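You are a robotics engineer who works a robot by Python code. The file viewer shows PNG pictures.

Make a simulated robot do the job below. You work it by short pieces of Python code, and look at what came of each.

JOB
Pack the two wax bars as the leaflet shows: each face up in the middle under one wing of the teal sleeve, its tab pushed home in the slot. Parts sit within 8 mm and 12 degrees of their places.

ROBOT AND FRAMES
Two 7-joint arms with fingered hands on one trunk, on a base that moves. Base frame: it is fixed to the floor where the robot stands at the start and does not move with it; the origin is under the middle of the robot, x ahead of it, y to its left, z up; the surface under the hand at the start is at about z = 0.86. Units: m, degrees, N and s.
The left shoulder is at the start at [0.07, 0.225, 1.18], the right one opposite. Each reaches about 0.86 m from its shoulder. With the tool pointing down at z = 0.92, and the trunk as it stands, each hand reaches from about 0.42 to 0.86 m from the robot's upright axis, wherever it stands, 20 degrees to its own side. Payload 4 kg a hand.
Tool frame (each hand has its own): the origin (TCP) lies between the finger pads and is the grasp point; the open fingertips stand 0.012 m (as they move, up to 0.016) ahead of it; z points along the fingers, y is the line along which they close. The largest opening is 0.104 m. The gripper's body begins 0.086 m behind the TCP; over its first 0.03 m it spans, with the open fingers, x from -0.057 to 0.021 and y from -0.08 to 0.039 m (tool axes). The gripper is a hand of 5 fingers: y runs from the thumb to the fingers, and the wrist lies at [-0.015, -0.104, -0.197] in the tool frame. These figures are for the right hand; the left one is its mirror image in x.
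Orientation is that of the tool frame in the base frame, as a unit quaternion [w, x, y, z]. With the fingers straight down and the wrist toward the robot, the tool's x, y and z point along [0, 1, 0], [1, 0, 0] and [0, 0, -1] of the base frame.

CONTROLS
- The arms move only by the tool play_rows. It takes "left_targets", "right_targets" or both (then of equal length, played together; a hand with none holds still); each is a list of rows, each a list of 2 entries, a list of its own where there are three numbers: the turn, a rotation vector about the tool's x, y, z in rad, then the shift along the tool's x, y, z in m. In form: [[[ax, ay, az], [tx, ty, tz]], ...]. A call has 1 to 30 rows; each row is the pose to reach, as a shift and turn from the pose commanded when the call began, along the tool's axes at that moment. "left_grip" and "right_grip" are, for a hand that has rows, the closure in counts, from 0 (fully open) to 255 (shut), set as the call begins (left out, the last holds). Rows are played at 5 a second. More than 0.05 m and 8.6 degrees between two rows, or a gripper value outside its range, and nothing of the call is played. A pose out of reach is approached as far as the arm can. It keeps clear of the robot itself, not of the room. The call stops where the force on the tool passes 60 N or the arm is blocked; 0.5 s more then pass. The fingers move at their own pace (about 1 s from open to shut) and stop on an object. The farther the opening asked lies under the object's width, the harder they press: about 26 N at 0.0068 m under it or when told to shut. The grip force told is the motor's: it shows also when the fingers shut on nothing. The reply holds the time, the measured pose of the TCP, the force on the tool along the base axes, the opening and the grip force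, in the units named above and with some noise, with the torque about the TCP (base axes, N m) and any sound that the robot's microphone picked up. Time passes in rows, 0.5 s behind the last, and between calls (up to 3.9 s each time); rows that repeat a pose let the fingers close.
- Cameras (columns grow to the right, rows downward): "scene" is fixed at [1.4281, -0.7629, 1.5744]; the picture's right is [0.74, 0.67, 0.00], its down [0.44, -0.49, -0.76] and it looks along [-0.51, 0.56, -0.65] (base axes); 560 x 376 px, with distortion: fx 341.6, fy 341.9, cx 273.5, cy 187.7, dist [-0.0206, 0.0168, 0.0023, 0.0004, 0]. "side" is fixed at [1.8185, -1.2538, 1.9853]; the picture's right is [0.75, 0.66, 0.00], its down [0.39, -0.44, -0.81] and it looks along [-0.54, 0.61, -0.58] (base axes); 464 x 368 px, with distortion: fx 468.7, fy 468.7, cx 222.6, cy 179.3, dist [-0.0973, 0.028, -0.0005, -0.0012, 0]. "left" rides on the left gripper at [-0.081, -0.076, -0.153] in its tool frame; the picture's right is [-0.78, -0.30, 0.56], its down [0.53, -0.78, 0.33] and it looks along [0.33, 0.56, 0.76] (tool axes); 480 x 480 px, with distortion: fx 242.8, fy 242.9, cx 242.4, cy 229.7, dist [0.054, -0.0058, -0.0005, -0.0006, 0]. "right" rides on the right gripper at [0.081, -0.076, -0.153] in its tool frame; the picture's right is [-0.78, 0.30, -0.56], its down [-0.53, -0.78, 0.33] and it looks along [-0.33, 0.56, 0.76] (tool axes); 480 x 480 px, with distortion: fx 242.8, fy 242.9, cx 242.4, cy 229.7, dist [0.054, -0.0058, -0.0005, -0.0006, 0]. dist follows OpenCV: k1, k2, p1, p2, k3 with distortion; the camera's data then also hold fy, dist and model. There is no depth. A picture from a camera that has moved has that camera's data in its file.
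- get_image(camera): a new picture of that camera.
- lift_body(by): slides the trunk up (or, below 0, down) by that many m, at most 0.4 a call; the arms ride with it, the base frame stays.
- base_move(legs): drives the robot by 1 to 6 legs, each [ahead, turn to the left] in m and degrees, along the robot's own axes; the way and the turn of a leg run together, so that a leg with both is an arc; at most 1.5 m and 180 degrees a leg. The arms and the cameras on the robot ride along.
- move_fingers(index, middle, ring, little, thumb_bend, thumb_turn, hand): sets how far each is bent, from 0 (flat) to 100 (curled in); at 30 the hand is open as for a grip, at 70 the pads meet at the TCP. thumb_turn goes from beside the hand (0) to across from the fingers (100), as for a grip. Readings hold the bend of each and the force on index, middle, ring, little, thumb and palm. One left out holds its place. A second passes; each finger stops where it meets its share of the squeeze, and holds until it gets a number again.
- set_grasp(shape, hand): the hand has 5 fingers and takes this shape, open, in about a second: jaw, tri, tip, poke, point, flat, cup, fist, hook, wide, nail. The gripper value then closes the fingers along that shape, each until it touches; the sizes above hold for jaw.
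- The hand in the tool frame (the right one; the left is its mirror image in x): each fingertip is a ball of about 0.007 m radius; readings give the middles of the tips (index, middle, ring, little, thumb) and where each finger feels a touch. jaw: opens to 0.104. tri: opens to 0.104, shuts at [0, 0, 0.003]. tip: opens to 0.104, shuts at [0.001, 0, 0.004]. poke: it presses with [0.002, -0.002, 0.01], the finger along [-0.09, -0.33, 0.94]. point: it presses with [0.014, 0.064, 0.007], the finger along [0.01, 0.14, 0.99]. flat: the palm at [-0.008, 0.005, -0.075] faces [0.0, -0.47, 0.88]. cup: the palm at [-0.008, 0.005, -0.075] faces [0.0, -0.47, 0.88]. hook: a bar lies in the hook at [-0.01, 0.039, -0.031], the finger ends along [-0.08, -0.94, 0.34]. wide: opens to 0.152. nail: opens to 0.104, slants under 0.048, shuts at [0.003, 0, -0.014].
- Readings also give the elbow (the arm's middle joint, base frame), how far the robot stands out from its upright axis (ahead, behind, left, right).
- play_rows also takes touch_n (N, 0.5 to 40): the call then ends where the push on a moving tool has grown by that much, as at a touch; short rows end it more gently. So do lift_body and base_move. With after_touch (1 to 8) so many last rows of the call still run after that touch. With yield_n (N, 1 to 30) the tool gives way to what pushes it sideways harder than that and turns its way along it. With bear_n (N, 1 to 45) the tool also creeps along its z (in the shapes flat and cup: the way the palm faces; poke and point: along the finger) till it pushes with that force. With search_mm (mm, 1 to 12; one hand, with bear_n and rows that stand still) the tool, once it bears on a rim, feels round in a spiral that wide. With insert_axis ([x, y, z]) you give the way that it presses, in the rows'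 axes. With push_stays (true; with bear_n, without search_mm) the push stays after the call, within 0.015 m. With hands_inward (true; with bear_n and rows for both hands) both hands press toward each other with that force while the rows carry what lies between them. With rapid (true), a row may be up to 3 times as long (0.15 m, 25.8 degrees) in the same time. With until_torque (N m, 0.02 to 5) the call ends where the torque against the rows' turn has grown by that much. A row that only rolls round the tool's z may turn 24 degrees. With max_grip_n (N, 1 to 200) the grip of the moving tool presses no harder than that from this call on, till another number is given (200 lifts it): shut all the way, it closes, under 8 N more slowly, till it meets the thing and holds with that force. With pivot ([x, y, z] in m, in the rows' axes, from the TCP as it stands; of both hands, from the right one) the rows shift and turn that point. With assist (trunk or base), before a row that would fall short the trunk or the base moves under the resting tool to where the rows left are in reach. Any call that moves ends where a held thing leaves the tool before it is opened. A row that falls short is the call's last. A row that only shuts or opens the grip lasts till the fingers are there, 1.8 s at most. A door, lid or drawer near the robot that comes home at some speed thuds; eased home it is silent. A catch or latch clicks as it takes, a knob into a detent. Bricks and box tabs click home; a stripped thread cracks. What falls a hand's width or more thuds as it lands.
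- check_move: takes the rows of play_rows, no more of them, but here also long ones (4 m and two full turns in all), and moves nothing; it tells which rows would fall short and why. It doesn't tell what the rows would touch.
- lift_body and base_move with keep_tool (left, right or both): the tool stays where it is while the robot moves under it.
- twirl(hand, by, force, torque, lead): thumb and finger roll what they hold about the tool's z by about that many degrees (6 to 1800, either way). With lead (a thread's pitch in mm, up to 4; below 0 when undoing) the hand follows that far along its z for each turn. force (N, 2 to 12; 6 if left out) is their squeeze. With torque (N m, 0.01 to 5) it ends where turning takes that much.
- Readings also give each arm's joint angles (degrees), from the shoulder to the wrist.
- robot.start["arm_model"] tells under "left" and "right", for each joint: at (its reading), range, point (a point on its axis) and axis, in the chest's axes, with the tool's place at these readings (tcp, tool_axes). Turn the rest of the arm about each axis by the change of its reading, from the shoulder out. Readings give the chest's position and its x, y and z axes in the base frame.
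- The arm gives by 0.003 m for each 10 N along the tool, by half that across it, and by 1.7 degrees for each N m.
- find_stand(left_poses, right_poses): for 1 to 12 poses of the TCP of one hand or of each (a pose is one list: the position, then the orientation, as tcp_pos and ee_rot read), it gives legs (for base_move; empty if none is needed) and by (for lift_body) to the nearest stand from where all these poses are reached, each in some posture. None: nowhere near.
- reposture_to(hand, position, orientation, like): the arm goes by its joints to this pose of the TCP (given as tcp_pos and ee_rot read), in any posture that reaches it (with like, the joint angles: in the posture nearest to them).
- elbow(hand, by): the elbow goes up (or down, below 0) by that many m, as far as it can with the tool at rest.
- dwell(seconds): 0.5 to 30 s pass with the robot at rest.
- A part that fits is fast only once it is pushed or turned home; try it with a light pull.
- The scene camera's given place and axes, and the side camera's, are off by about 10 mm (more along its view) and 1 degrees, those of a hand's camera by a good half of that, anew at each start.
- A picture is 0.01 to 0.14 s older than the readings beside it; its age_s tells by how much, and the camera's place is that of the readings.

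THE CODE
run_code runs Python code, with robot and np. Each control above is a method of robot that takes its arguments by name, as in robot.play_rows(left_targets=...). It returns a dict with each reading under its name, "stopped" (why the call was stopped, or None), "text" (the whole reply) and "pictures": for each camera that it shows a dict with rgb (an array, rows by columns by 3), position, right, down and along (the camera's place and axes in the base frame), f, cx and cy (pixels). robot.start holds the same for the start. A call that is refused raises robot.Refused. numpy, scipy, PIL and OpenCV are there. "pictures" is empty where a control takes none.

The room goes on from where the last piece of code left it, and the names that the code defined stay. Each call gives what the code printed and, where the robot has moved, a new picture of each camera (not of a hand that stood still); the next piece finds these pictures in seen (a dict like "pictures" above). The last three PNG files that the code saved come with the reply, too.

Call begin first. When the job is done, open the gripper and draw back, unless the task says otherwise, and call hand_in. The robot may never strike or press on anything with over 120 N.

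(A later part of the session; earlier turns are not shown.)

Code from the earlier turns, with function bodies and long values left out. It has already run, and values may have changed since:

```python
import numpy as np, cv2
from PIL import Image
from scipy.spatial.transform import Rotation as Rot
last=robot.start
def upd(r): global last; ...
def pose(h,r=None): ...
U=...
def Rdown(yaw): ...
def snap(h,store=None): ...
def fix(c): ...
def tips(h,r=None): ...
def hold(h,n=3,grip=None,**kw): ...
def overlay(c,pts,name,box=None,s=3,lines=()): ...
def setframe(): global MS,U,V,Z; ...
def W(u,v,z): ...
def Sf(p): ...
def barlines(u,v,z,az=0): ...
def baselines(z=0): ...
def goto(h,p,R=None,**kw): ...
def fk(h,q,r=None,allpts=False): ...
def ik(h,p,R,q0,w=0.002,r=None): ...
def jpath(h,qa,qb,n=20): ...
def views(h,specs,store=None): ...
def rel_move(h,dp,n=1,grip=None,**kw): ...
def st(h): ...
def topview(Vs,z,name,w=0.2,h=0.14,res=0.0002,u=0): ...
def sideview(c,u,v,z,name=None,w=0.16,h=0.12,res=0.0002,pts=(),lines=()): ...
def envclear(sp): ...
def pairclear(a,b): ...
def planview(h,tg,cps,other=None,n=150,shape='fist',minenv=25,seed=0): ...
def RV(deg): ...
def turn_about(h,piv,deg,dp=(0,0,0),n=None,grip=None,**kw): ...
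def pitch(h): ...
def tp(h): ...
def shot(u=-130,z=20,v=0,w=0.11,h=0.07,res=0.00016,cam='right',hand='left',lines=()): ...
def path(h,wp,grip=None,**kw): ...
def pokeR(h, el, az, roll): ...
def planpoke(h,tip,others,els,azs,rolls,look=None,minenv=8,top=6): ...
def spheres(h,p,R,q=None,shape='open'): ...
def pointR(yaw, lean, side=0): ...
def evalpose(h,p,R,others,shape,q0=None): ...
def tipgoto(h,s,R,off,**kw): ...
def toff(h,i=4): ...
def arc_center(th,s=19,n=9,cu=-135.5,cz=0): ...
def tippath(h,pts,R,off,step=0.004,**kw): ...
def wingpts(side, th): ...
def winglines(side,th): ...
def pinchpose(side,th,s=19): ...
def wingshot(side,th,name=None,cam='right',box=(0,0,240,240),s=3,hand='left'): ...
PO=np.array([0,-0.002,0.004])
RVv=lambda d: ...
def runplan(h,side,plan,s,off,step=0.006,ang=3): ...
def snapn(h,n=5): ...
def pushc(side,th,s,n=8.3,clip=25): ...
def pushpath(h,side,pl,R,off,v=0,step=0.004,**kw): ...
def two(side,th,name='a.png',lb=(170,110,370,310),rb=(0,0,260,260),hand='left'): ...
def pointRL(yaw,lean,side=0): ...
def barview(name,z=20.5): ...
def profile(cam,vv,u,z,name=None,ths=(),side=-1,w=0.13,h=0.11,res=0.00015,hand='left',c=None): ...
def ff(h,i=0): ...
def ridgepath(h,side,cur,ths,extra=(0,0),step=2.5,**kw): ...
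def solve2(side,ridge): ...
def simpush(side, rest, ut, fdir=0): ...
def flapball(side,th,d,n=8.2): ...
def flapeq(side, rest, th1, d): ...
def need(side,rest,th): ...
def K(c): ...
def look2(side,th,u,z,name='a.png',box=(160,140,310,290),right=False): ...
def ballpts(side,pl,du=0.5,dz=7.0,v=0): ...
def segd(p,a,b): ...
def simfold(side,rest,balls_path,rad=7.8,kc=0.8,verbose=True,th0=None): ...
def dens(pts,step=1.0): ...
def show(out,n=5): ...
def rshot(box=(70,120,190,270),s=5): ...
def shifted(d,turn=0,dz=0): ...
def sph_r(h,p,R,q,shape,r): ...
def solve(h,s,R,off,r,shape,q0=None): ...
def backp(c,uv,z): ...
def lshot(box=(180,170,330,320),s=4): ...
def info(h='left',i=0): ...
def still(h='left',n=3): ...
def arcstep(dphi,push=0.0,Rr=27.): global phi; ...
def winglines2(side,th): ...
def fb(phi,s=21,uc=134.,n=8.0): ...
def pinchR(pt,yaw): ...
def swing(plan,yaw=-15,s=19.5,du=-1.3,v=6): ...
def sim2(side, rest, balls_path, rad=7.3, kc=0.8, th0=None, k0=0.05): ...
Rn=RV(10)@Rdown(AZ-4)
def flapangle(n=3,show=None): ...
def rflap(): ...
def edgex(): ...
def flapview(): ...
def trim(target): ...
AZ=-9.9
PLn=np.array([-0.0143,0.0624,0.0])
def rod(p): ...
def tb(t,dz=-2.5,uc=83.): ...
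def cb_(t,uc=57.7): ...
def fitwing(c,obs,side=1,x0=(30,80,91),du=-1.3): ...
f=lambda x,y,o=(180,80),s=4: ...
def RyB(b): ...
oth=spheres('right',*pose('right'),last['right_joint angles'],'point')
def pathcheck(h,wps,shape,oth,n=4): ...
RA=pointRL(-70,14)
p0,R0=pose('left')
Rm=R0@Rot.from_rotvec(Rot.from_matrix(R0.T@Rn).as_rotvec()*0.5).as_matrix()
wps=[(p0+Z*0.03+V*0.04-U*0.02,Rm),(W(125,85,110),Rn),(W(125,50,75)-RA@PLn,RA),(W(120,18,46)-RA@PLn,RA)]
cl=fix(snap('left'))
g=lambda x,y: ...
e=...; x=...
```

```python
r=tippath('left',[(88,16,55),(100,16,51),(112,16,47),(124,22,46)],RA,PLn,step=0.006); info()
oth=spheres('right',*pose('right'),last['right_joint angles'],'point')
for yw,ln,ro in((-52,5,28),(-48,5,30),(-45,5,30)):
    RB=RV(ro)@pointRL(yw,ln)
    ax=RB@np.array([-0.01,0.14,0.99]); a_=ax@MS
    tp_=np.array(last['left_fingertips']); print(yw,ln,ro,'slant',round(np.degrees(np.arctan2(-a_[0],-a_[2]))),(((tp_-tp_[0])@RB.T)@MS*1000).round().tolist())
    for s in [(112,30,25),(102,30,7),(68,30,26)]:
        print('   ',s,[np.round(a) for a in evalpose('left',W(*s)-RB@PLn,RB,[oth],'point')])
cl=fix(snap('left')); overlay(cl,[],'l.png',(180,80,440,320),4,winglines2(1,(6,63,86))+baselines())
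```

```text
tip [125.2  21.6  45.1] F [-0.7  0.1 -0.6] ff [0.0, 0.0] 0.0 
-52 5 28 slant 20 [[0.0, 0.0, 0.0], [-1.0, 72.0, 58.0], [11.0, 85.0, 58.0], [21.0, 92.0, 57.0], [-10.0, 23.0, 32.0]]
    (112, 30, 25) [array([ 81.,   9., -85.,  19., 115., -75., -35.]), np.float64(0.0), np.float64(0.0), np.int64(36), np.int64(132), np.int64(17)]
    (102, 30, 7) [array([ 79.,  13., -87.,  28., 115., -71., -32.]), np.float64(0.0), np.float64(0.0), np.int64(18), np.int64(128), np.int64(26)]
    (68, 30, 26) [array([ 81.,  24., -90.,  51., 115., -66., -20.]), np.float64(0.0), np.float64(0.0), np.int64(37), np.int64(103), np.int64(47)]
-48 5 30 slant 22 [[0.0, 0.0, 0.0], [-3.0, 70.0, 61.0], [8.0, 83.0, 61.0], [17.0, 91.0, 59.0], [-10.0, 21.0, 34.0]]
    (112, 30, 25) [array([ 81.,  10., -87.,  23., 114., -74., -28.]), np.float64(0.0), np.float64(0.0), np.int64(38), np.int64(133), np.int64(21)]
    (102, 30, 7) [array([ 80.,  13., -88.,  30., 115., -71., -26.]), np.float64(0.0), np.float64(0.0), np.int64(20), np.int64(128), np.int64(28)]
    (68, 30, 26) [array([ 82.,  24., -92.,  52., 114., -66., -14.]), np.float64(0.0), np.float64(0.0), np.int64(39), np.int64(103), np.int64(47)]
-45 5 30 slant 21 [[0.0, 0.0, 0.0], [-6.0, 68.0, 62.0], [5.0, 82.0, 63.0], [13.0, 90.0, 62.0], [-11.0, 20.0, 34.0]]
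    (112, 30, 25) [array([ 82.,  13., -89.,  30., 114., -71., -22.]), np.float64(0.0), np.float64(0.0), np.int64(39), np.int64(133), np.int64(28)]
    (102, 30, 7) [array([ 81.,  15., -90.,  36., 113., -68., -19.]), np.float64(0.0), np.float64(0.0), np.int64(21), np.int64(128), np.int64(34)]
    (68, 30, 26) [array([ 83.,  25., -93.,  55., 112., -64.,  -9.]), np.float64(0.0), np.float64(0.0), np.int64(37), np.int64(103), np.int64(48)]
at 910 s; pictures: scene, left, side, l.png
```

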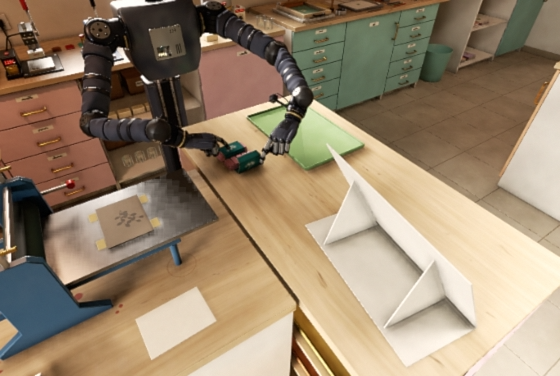

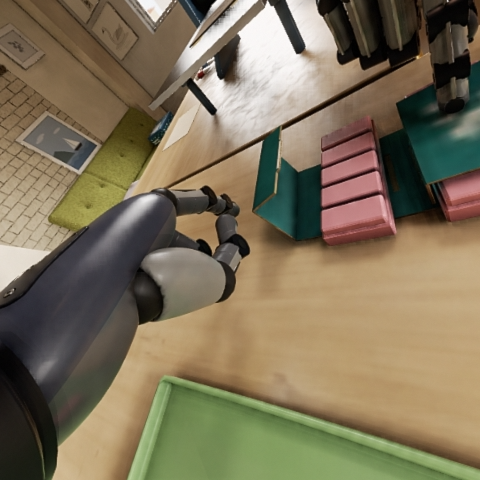

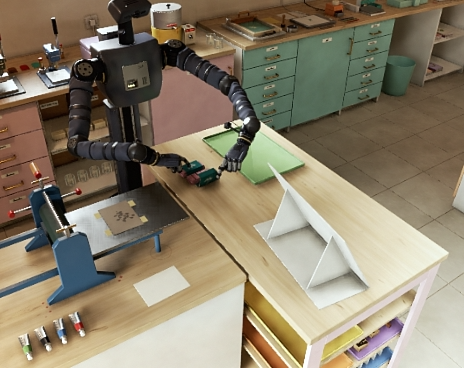

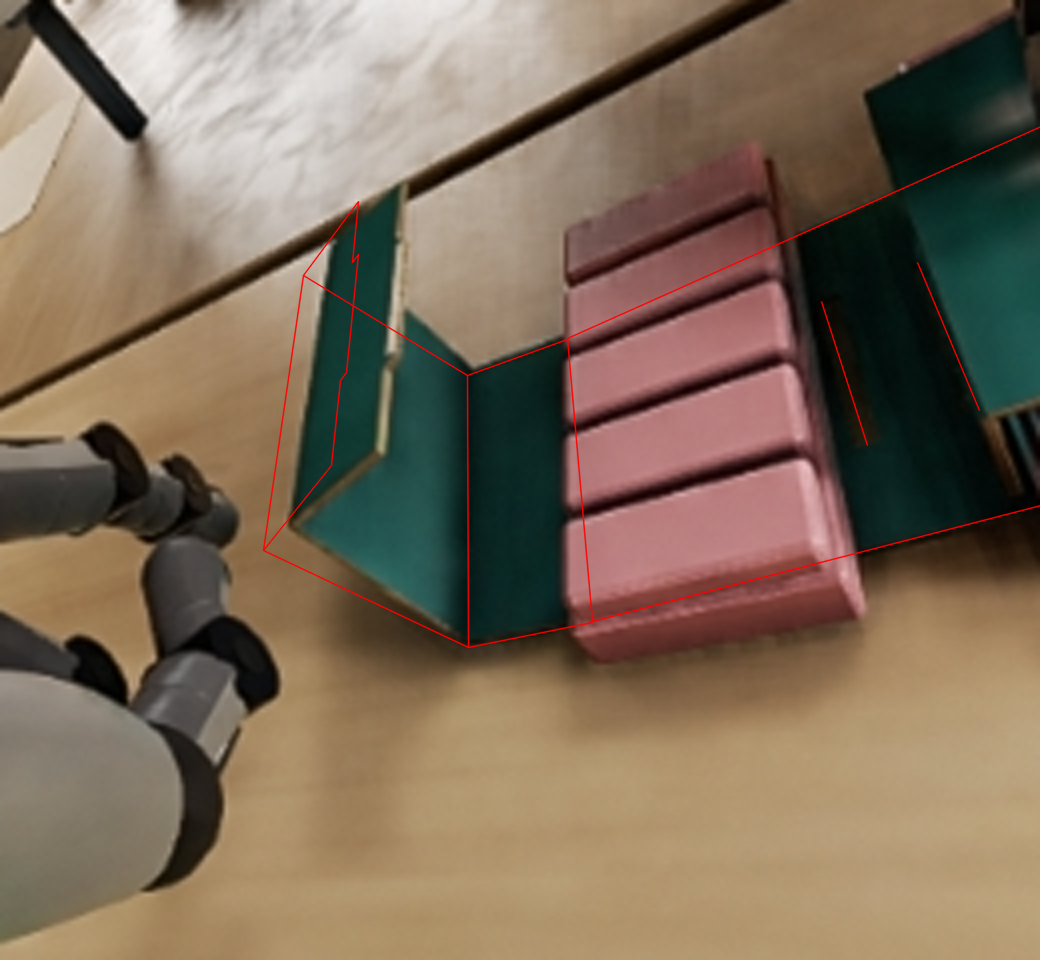

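```python
r=hold('right',6,bear_n=8,push_stays=True); info('right')
RB=RV(28)@pointRL(-50,5)
r=tipgoto('left',(116,31,40),RB,PLn,step=0.01,ang=5); info()
r=tippath('left',[(108,30,22),(100,30,10.5)],RB,PLn,step=0.005); info(); print(last['left_finger forces'],Sf(tips('left')[4]).round())
for k in range(8):
    r=rel_move('left',(0,0,-0.9),1); info()
    if ff('left')>0.3: break
r=rel_move('left',(0,0,0.4),1)
for k in range(10):
    r=path('left',[(-1.2,0,0)]*2); info()
    t_=last.get('left_touch')
    if (np.array(r['left_contact_force'])@MS)[0]>1.8 and ff('left')>1.5: break
    if Sf(tips('left')[0])[0]<91.5: break
cl=fix(snap('left')); overlay(cl,tips('left')[[0]],'l.png',(170,100,390,320),4,winglines2(1,(7,72,88))+baselines())
```

```text
tip [-33.   -6.3  32. ] F [-1.4 -1.5  7.3] ff [7.5, 0.0] 0.0    contact [-32.7  -7.7  27.3] rel tip [ 0.3 -1.3 -4.7]
 tip [117.6  31.2  37.7] F [-0.2 -0.6 -0.3] ff [0.0, 0.0] 0.0 
 tip [99.7 31.8 10.4] F [-0.4  0.  -0.1] ff [0.0, 0.1] 0.0 
[0.0, 0.1, 0.0, 0.0, 0.0, 0.0] [89. 54. 43.]
 tip [100.   31.8  10.4] F [-0.1 -0.  -0.5] ff [0.0, 0.0] 0.0 
 tip [100.2  32.6  10.6] F [-0.1 -0.8  0.6] ff [0.0, 0.0] 0.0 
 tip [99.4 31.5  8.6] F [-0.3  0.7  0.4] ff [0.1, 0.0] 0.1 
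 tip [98.6 32.1  8.3] F [ 0.5 -0.3 -0.3] ff [0.0, 0.0] 0.1 
 tip [99.5 30.9  7.3] F [ 0.7 -0.8  0.1] ff [0.0, 0.1] 0.0 
 tip [98.4 31.5  6.4] F [ 0.6 -0.3  0.3] ff [0.2, 0.0] 0.1 
 tip [98.6 30.6  6.6] F [-0.3  0.2  2.8] ff [2.4, 0.0] 0.0    contact [103.   25.9   0.1] rel tip [ 4.4 -4.7 -6.5]
 tip [98.5 31.3  7.5] F [0.6 1.  2.8] ff [2.7, 0.0] 0.0    contact [102.6  28.3   1. ] rel tip [ 4.2 -3.  -6.5]
 tip [98.  31.   7.9] F [ 0.5 -0.2  3.1] ff [2.8, 0.0] 0.1    contact [103.4  27.2   1. ] rel tip [ 5.4 -3.8 -7. ]
 tip [98.  31.4  8.1] F [0.6 0.6 3.1] ff [3.8, 0.1] 0.0    contact [101.5  28.7   1.2] rel tip [ 3.4 -2.8 -7. ]
 tip [95.8 31.2  6.6] F [0.9 0.5 3.3] ff [3.4, 0.0] 0.0    contact [99.6 27.6 -0.3] rel tip [ 3.8 -3.6 -7. ]
 tip [94.2 32.1  7.6] F [1.  0.1 1.8] ff [2.4, 0.0] 0.1    contact [97.7 28.9  1.1] rel tip [ 3.5 -3.2 -6.5]
 tip [92.3 30.2  6.6] F [ 0.8 -0.1  1.3] ff [2.0, 0.0] 0.1    contact [93.9 27.5  1.8] rel tip [ 1.5 -2.6 -4.8]
 tip [92.5 30.8  7.7] F [2.2 0.3 2.3] ff [3.1, 0.0] 0.1    contact [91.1 29.5  4.3] rel tip [-1.4 -1.3 -3.3]
at 927 s; pictures: scene, left, side, l.png
```

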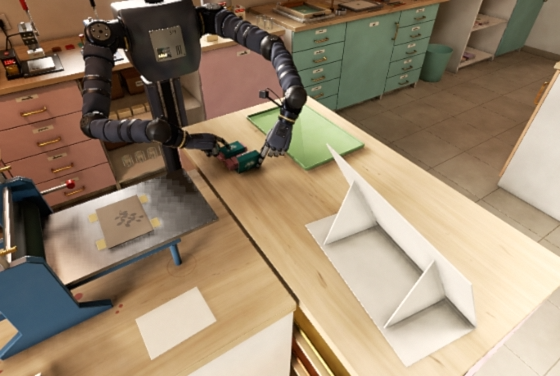

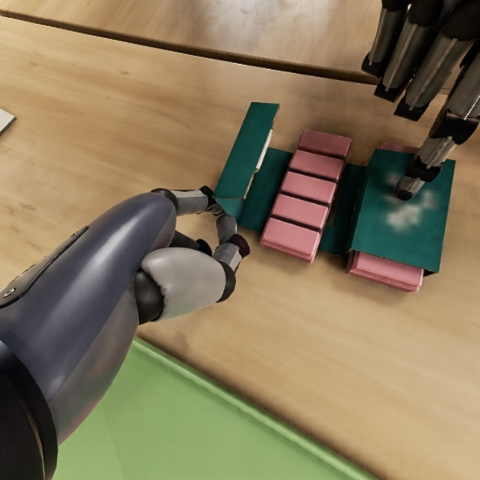

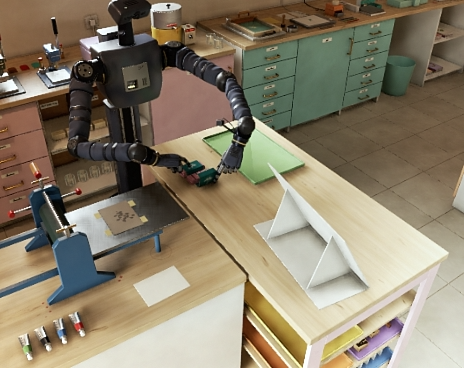

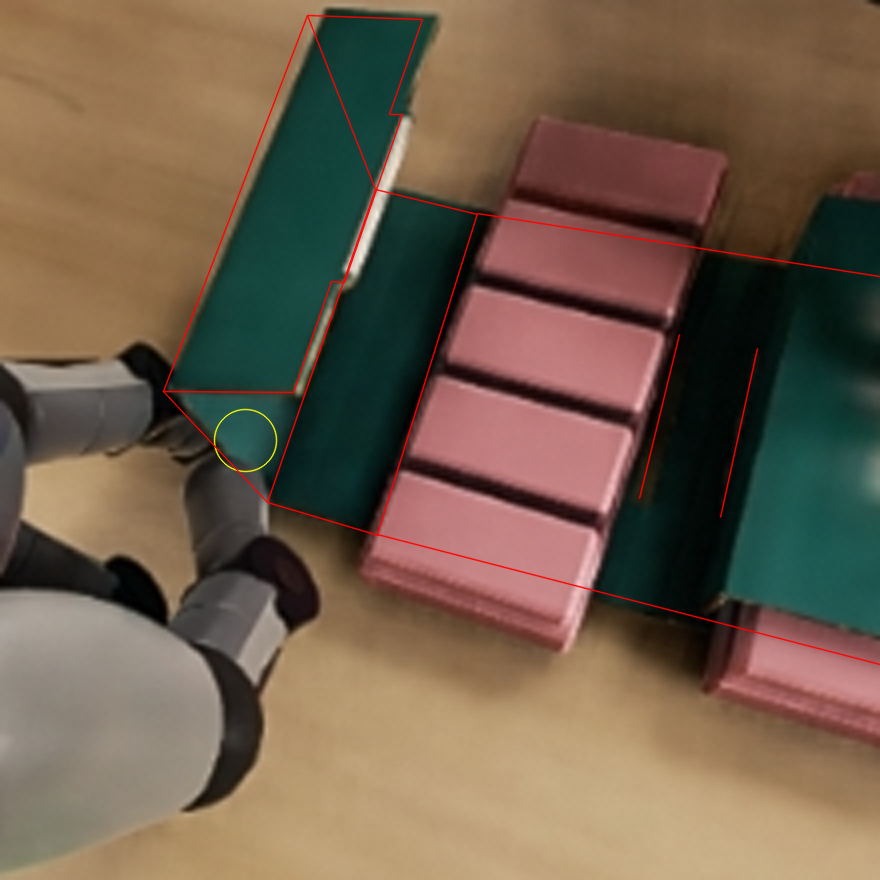

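```python
r=path('left',[(-0.7,0,0.5),(-1.4,0,1.2),(-1.4,0,1.2)]); info()
r=path('left',[(-0.2,0,1.5),(-0.5,0,3),(-0.9,0,4.5),(-0.9,0,4.5)]); info()
r=path('left',[(-0.5,0,1.5),(-1.1,0,3),(-1.8,0,4.5),(-2.6,0,6),(-2.6,0,6)]); info(); info('right')
cl=fix(snap('left')); overlay(cl,tips('left')[[0]],'l.png',(170,100,390,320),4,winglines2(1,(30,72,88))+baselines())
```

```text
tip [92.1 31.2  7.5] F [ 2.5 -0.1  0.5] ff [2.8, 0.1] 0.1    contact [87.5 31.1  7. ] rel tip [-4.7 -0.  -0.5]
 tip [89.6 30.9 10.6] F [ 2.2  0.8 -0.9] ff [2.5, 0.0] 0.1    contact [83.9 31.2  8.8] rel tip [-5.7  0.3 -1.8]
 tip [87.4 31.4 17.9] F [ 1.7  0.2 -0.7] ff [1.3, 0.1] 0.0    contact [82.  31.8 15.3] rel tip [-5.4  0.4 -2.6]
 tip [-30.9  -6.5  30.6] F [-0.2  0.7  9.2] ff [8.7, 0.0] 0.1    contact [-30.9  -6.4  26.7] rel tip [ 0.   0.1 -3.8]
at 930 s; pictures: scene, left, side, l.png
```

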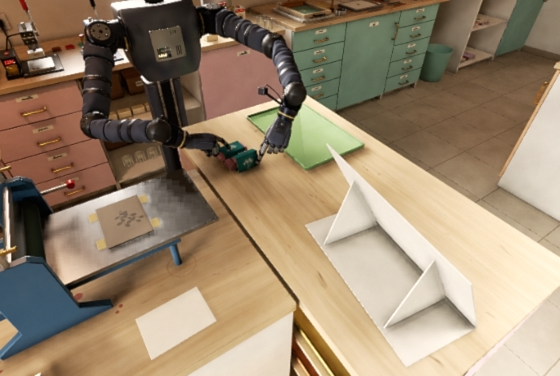

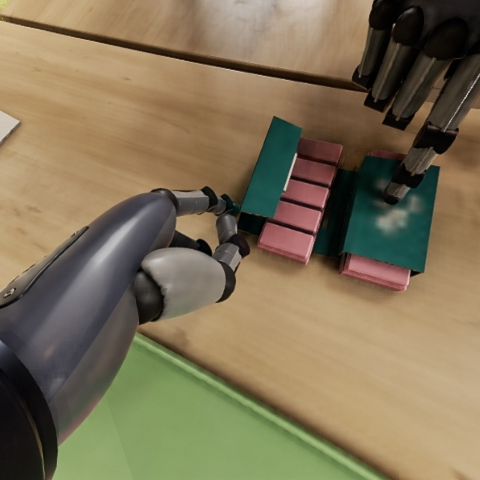

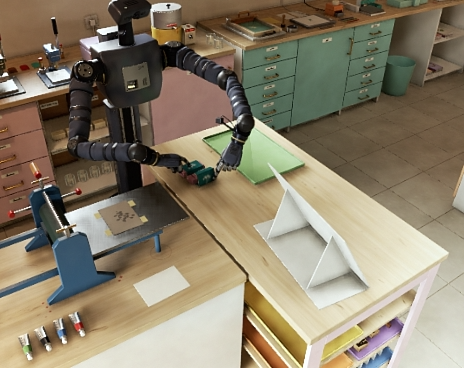

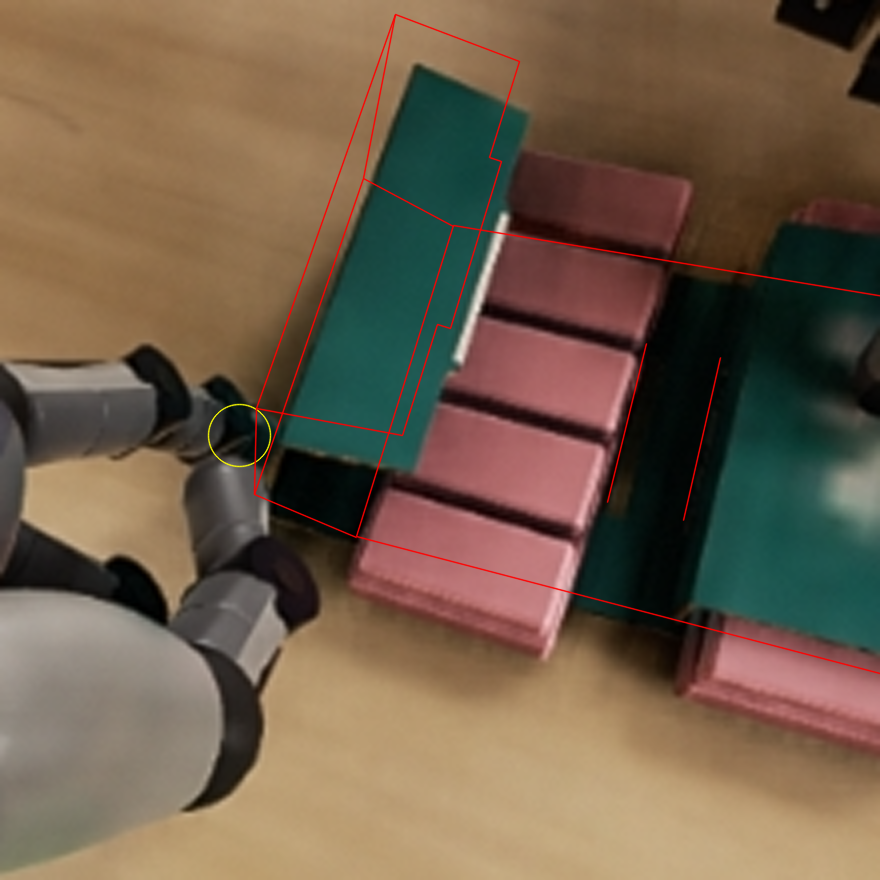

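```python
g=lambda x,y:f(x,y,(170,100))
for du in (-1.3,-2.5):
    x,e=fitwing(cl,{(2,1):g(281,449),(2,-1):g(417,64),(3,1):g(416,472),(3,-1):g(529,114)},x0=(20,85,86),du=du); print(x,e,wingpts(1,x[:3]).round(1).tolist())
sc=robot.get_image(camera='scene')['pictures']['scene']; Image.fromarray(sc['rgb'][120:200,200:290]).resize((900,800),Image.BICUBIC).save('s.png')
cr=snap('right'); Image.fromarray(cr['rgb'][140:300,190:350]).resize((800,800),Image.BICUBIC).save('r.png')
```

```text
[ 8.8 99.3 84.7  1.6  0. ] [ 0.3 -1.1 -1.2  0.3  1.1  0.1 -0.1  0.2  1.1  0. ] [[59.0, -0.4], [84.4, 3.5], [68.5, 52.3], [44.1, 46.8], [41.7, 46.2]]
[ 8.  98.7 86.   1.6  0. ] [ 0.3 -1.1 -1.2  0.3  1.1  0.1 -0.1  0.2  1.1  0. ] [[59.0, -0.4], [84.4, 3.2], [69.7, 52.3], [45.3, 46.8], [43.0, 46.3]]
at 930 s; pictures: s.png, r.png
```

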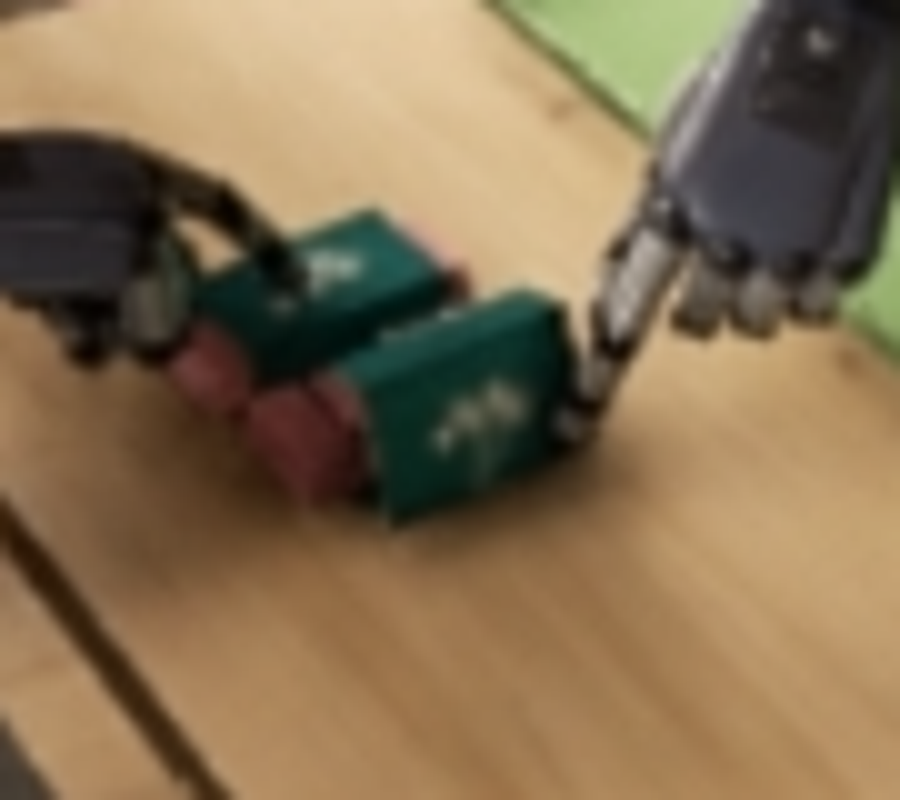

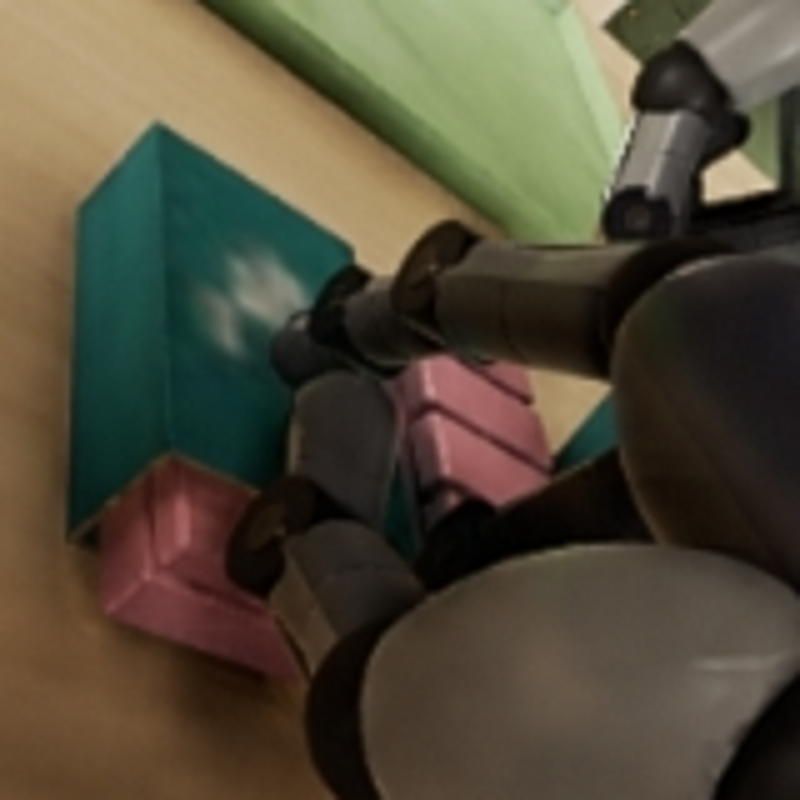

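```python
r=tippath('left',[(94,31,18),(104,32,20),(112,40,30),(115,70,60)],RB,PLn,step=0.006); info()
def sideR(pt,b=-40): return RV(pt)@Rdown(AZ)@RyB(b)
def toppt(th,s=22,du=-1.3):
    q=wingpts(1,th); p=q[1]+(q[2]-q[1])/51.3*s; return (p[0]+du,33,p[1])
planS=[(8,74,86),(25,68,86),(45,58,86),(65,50,86),(85,43,86)]
oth=spheres('right',*pose('right'),last['right_joint angles'],'point')
R1=sideR(8); p1=W(*toppt(planS[0]))-R1@PO
wps=[(W(115,100,100),Rn),(p1-R1[:,2]*0.05,R1),(p1,R1)]
for th in planS[1:]:
    R=sideR(90-th[0]-th[1]); wps.append((W(*toppt(th))-R@PO,R))
pathcheck('left',wps,'open',[oth])
cl=fix(snap('left')); overlay(cl,[],'l.png',(220,60,480,320),4,winglines2(1,(8,74,86))+baselines())
```

```text
tip [114.4  69.   60.5] F [-0.6  0.3  0.4] ff [0.0, 0.1] 0.1 
[115. 100. 100.] [  99.   20. -110.   61.   86.  -60.   48.] env,pair,margin,err [56, 99, 37, 0]
[94. 68. 66.] [  86.   36. -101.   76.   91.  -30.   60.] env,pair,margin,err [31, 99, 40, 0]
[89. 36. 28.] [  83.   31. -103.   74.   85.  -26.   67.] env,pair,margin,err [-7, 74, 44, 0]
[82. 36. 36.] [ 78.  36. -97.  83.  52. -24.  88.] env,pair,margin,err [-7, 67, 44, 0]
[72. 36. 43.] [ 68.  38. -86.  90.  27. -27.  97.] env,pair,margin,err [-6, 60, 53, 0]
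[60. 36. 46.] [ 54.  39. -74.  95.   2. -28. 103.] env,pair,margin,err [-11, 53, 49, 0]
[46. 36. 46.] [ 39.  37. -60.  98. -24. -24. 107.] env,pair,margin,err [-20, 50, 46, 0]
at 934 s; pictures: scene, right, left, side, l.png
```

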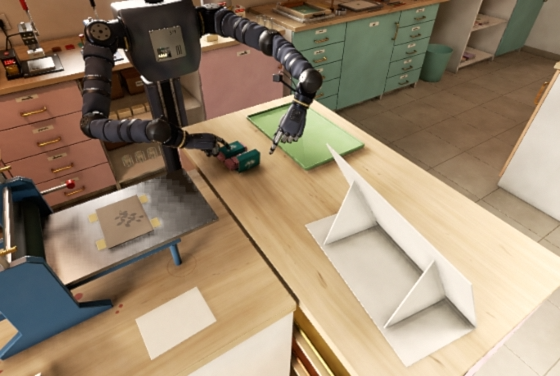

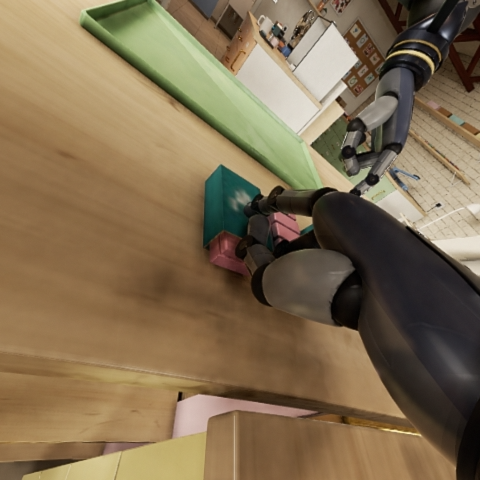

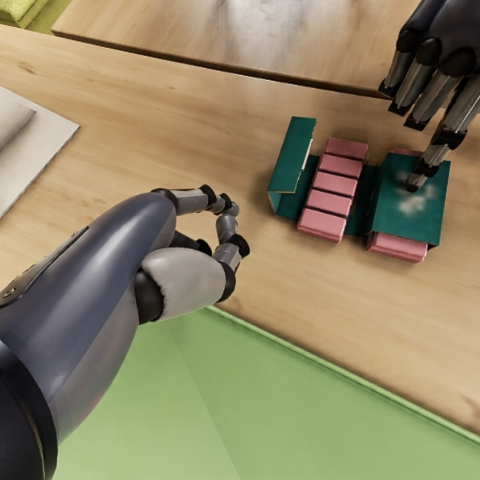

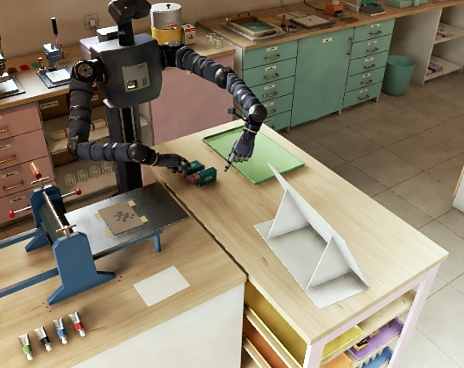

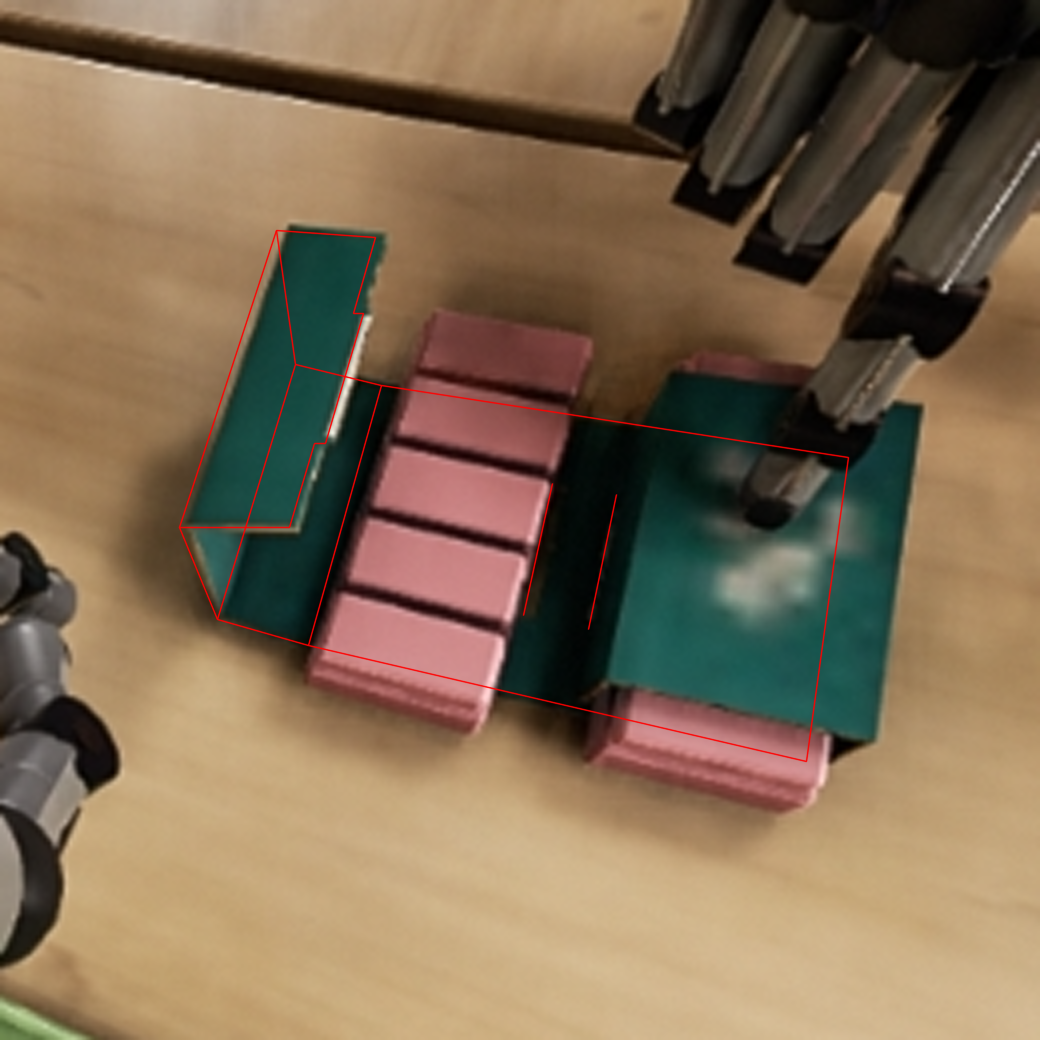

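```python
r=goto('left',W(115,100,100),Rn,step=0.025,ang=7)
r=upd(robot.set_grasp(shape='tip',hand='left')); r=hold('left',6,grip=205); print(last['left_grip_width'],last['left_fingertips'])
def toppt(th,s=21,du=-1.5,v=33):
    q=wingpts(1,th); p=q[1]+(q[2]-q[1])/51.3*s; return (p[0]+du,v,p[1])
R1=sideR(6,-44); s1=toppt((8,75,86)); print(np.round(s1,1))
r=tipgoto('left',(s1[0],80,50),R1,PO,step=0.02,ang=6); st('left'); print(Sf(tips('left')).round())
r=tippath('left',[(s1[0],60,30),(s1[0],45,25),s1],R1,PO,step=0.005); st('left'); print(Sf(tips('left')).round())
cl=fix(snap('left')); overlay(cl,tips('left')[[0,4]],'l.png',(170,160,390,380),4,winglines2(1,(8,75,86)))
```

```text
0.0218 [[0.0003, 0.0165, 0.0041], [0.009, -0.0039, -0.0468], [0.0245, -0.0076, -0.055], [0.0358, -0.0072, -0.0618], [-0.0006, -0.0178, 0.0032]]
[85.5 33.  24. ]
left tcp [88.8 83.1 51.3] F [ 0.   0.  -0.7] ff [0.0, 0.0, 0.0, 0.0, 0.1, 0.0] w 0.0219 q [84.7, 39.2, -103.7, 78.1, 92.7, -22.0, 59.1]
[[105.  81.  46.]
 [ 88. 122.  79.]
 [ 83. 139.  75.]
 [ 83. 152.  72.]
 [ 71.  80.  51.]]
left tcp [89.7 34.5 26. ] F [0.5 0.5 0.5] ff [0.0, 0.1, 0.1, 0.0, 0.1, 0.0] w 0.0219 q [84.7, 32.1, -107.4, 75.1, 85.8, -18.9, 69.2]
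[[106.  32.  21.]
 [ 89.  73.  54.]
 [ 85.  90.  49.]
 [ 85. 103.  47.]
 [ 72.  32.  26.]]
at 944 s; pictures: scene, right, left, side, l.png
```

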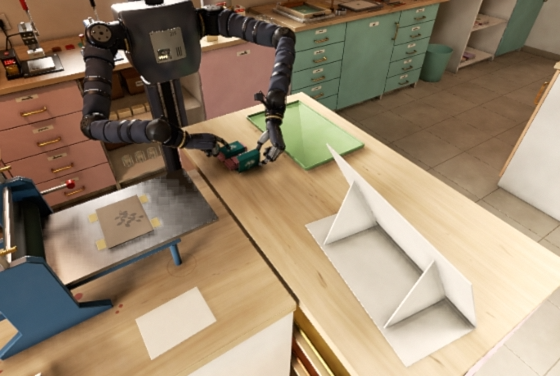

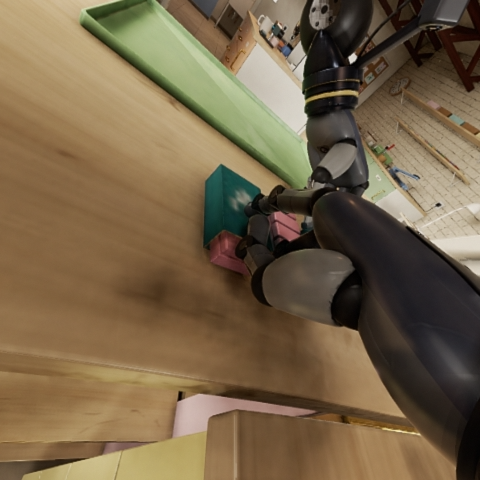

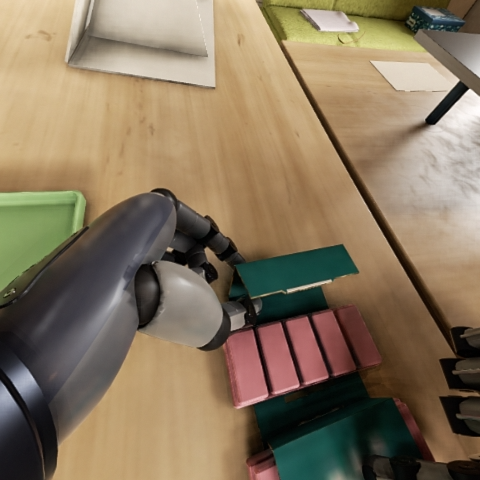

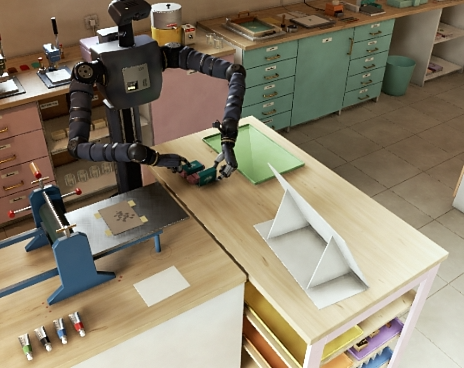

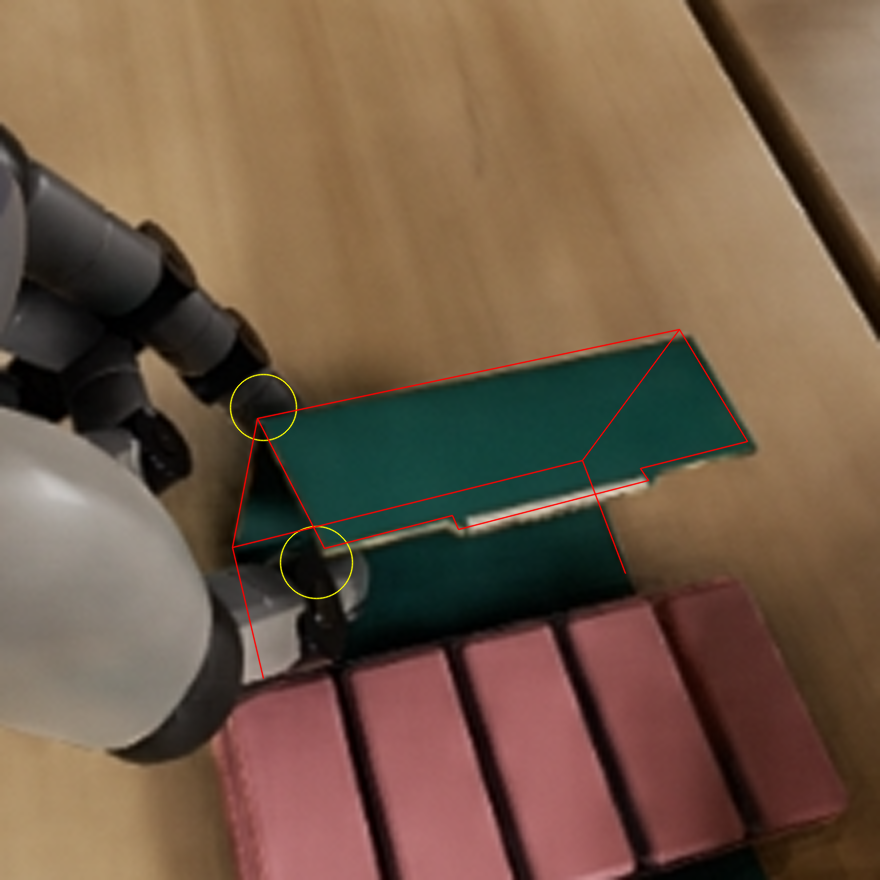

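```python
r=rel_move('left',(-1.5,0,0),1)
r=hold('left',10,grip=255,max_grip_n=5); st('left'); toff('left',0); toff('left',4)
mid=Sf(tips('left')[[0,4]].mean(0)); print(mid.round(1))
def sideswing(plan,off=(0,0,0),b=-44):
    w=[]
    for th in plan:
        R=sideR(90-th[0]-th[1],b); w.append((W(*(np.array(toppt(th))+off))-R@PO,R))
    r=goto('left',w[-1][0],w[-1][1],via=w[:-1],step=0.002,ang=2.5)
    return hold('left',3)
for th in [(16,72,86),(26,68,86)]:
    r=sideswing([th]); st('left'); toff('left',0)
info('right')
cl=fix(snap('left')); overlay(cl,[],'l.png',(170,160,410,420),4,winglines2(1,(26,68,86))+baselines())
```

```text
left tcp [87.5 35.3 26.6] F [-0.3 -0.2 -0.3] ff [4.3, 0.1, 0.0, 0.0, 4.3, 0.0] w 0.0002 q [84.8, 32.4, -107.5, 75.7, 85.1, -18.8, 69.9]
   contact [87.6 31.5 24.7] rel tip [-4.9  0.2 -0.1]
   contact [86.5 33.7 24.8] rel tip [ 6.7  0.1 -0.6]
[86.2 32.5 25.1]
left tcp [83.8 34.3 30.5] F [-0.2  0.2 -2.1] ff [4.0, 0.0, 0.1, 0.0, 4.0, 0.0] w 0.0002 q [84.0, 34.0, -107.6, 79.0, 69.4, -15.6, 82.8]
   contact [84.4 30.8 28.5] rel tip [-5.3  0.7 -0.5]
left tcp [81.8 36.6 33.2] F [ 0.4  0.4 -1.9] ff [3.9, 0.0, 0.0, 0.0, 3.9, 0.0] w 0.0002 q [77.7, 36.6, -98.6, 83.0, 48.9, -18.7, 92.4]
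   contact [82.7 33.1 31.4] rel tip [-5.2  0.7 -0.9]
 tip [-30.6  -7.   31.8] F [-0.6 -0.5  9. ] ff [9.4, 0.1] 0.1    contact [-31.3  -6.1  27.1] rel tip [-0.7  0.9 -4.7]
at 951 s; pictures: scene, right, left, side, l.png
```

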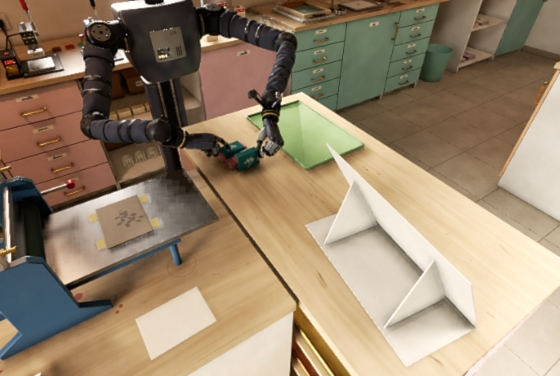

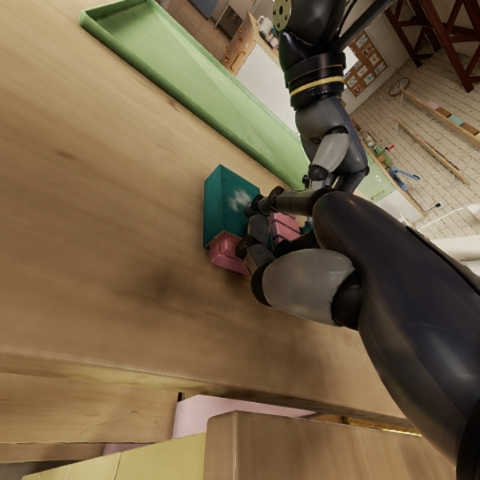

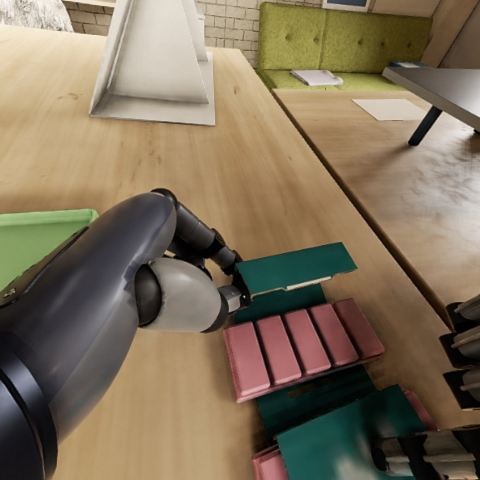

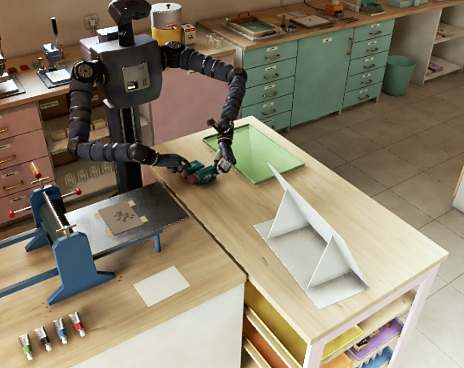

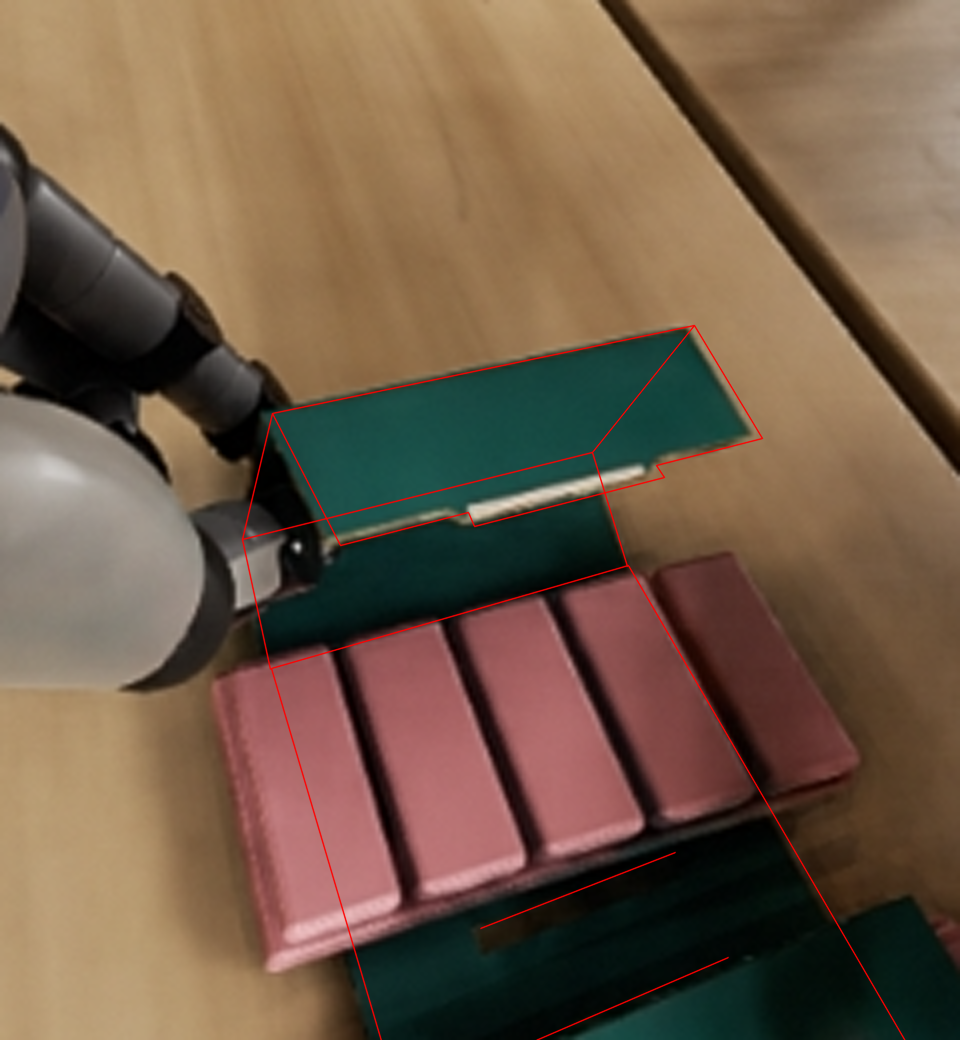

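```python
cr0=snap('right')
for th in [(38,63,86),(50,58,86)]:
    r=sideswing([th],off=(0,1,0)); st('left'); toff('left',0)
info('right')
cl=fix(snap('left')); overlay(cl,[],'l.png',(170,160,410,420),4,winglines2(1,(50,58,86))+baselines())
sc=robot.get_image(camera='scene')['pictures']['scene']; cr=snap('right')
Image.fromarray(np.hstack([cv2.resize(sc['rgb'][120:200,200:290],None,fx=8,fy=8,interpolation=cv2.INTER_CUBIC),cv2.resize(cr['rgb'][140:300,190:350],None,fx=4,fy=4,interpolation=cv2.INTER_CUBIC)])).save('s.png')
```

```text
left tcp [75.1 38.  40.4] F [ 1.2 -0.1 -2.5] ff [4.0, 0.1, 0.1, 0.1, 4.0, 0.0] w 0.0002 q [69.2, 39.0, -88.1, 87.7, 31.7, -21.5, 97.6]
   contact [76.6 33.6 37.1] rel tip [-4.4  0.4 -2.5]
left tcp [69.3 36.3 43.4] F [ 1.4 -0.5 -2.2] ff [4.3, 0.0, 0.1, 0.1, 4.0, 0.0] w 0.0002 q [60.0, 39.8, -78.4, 91.0, 16.6, -21.8, 100.3]
   contact [71.  32.6 41.4] rel tip [-4.2  1.2 -2. ]
 tip [-32.6  -7.   31.8] F [-0.7  0.8  8.5] ff [8.4, 0.1] 0.0    contact [-32.5  -7.1  27.8] rel tip [ 0.2 -0.1 -4. ]
at 956 s; pictures: scene, right, left, side, l.png, s.png
```

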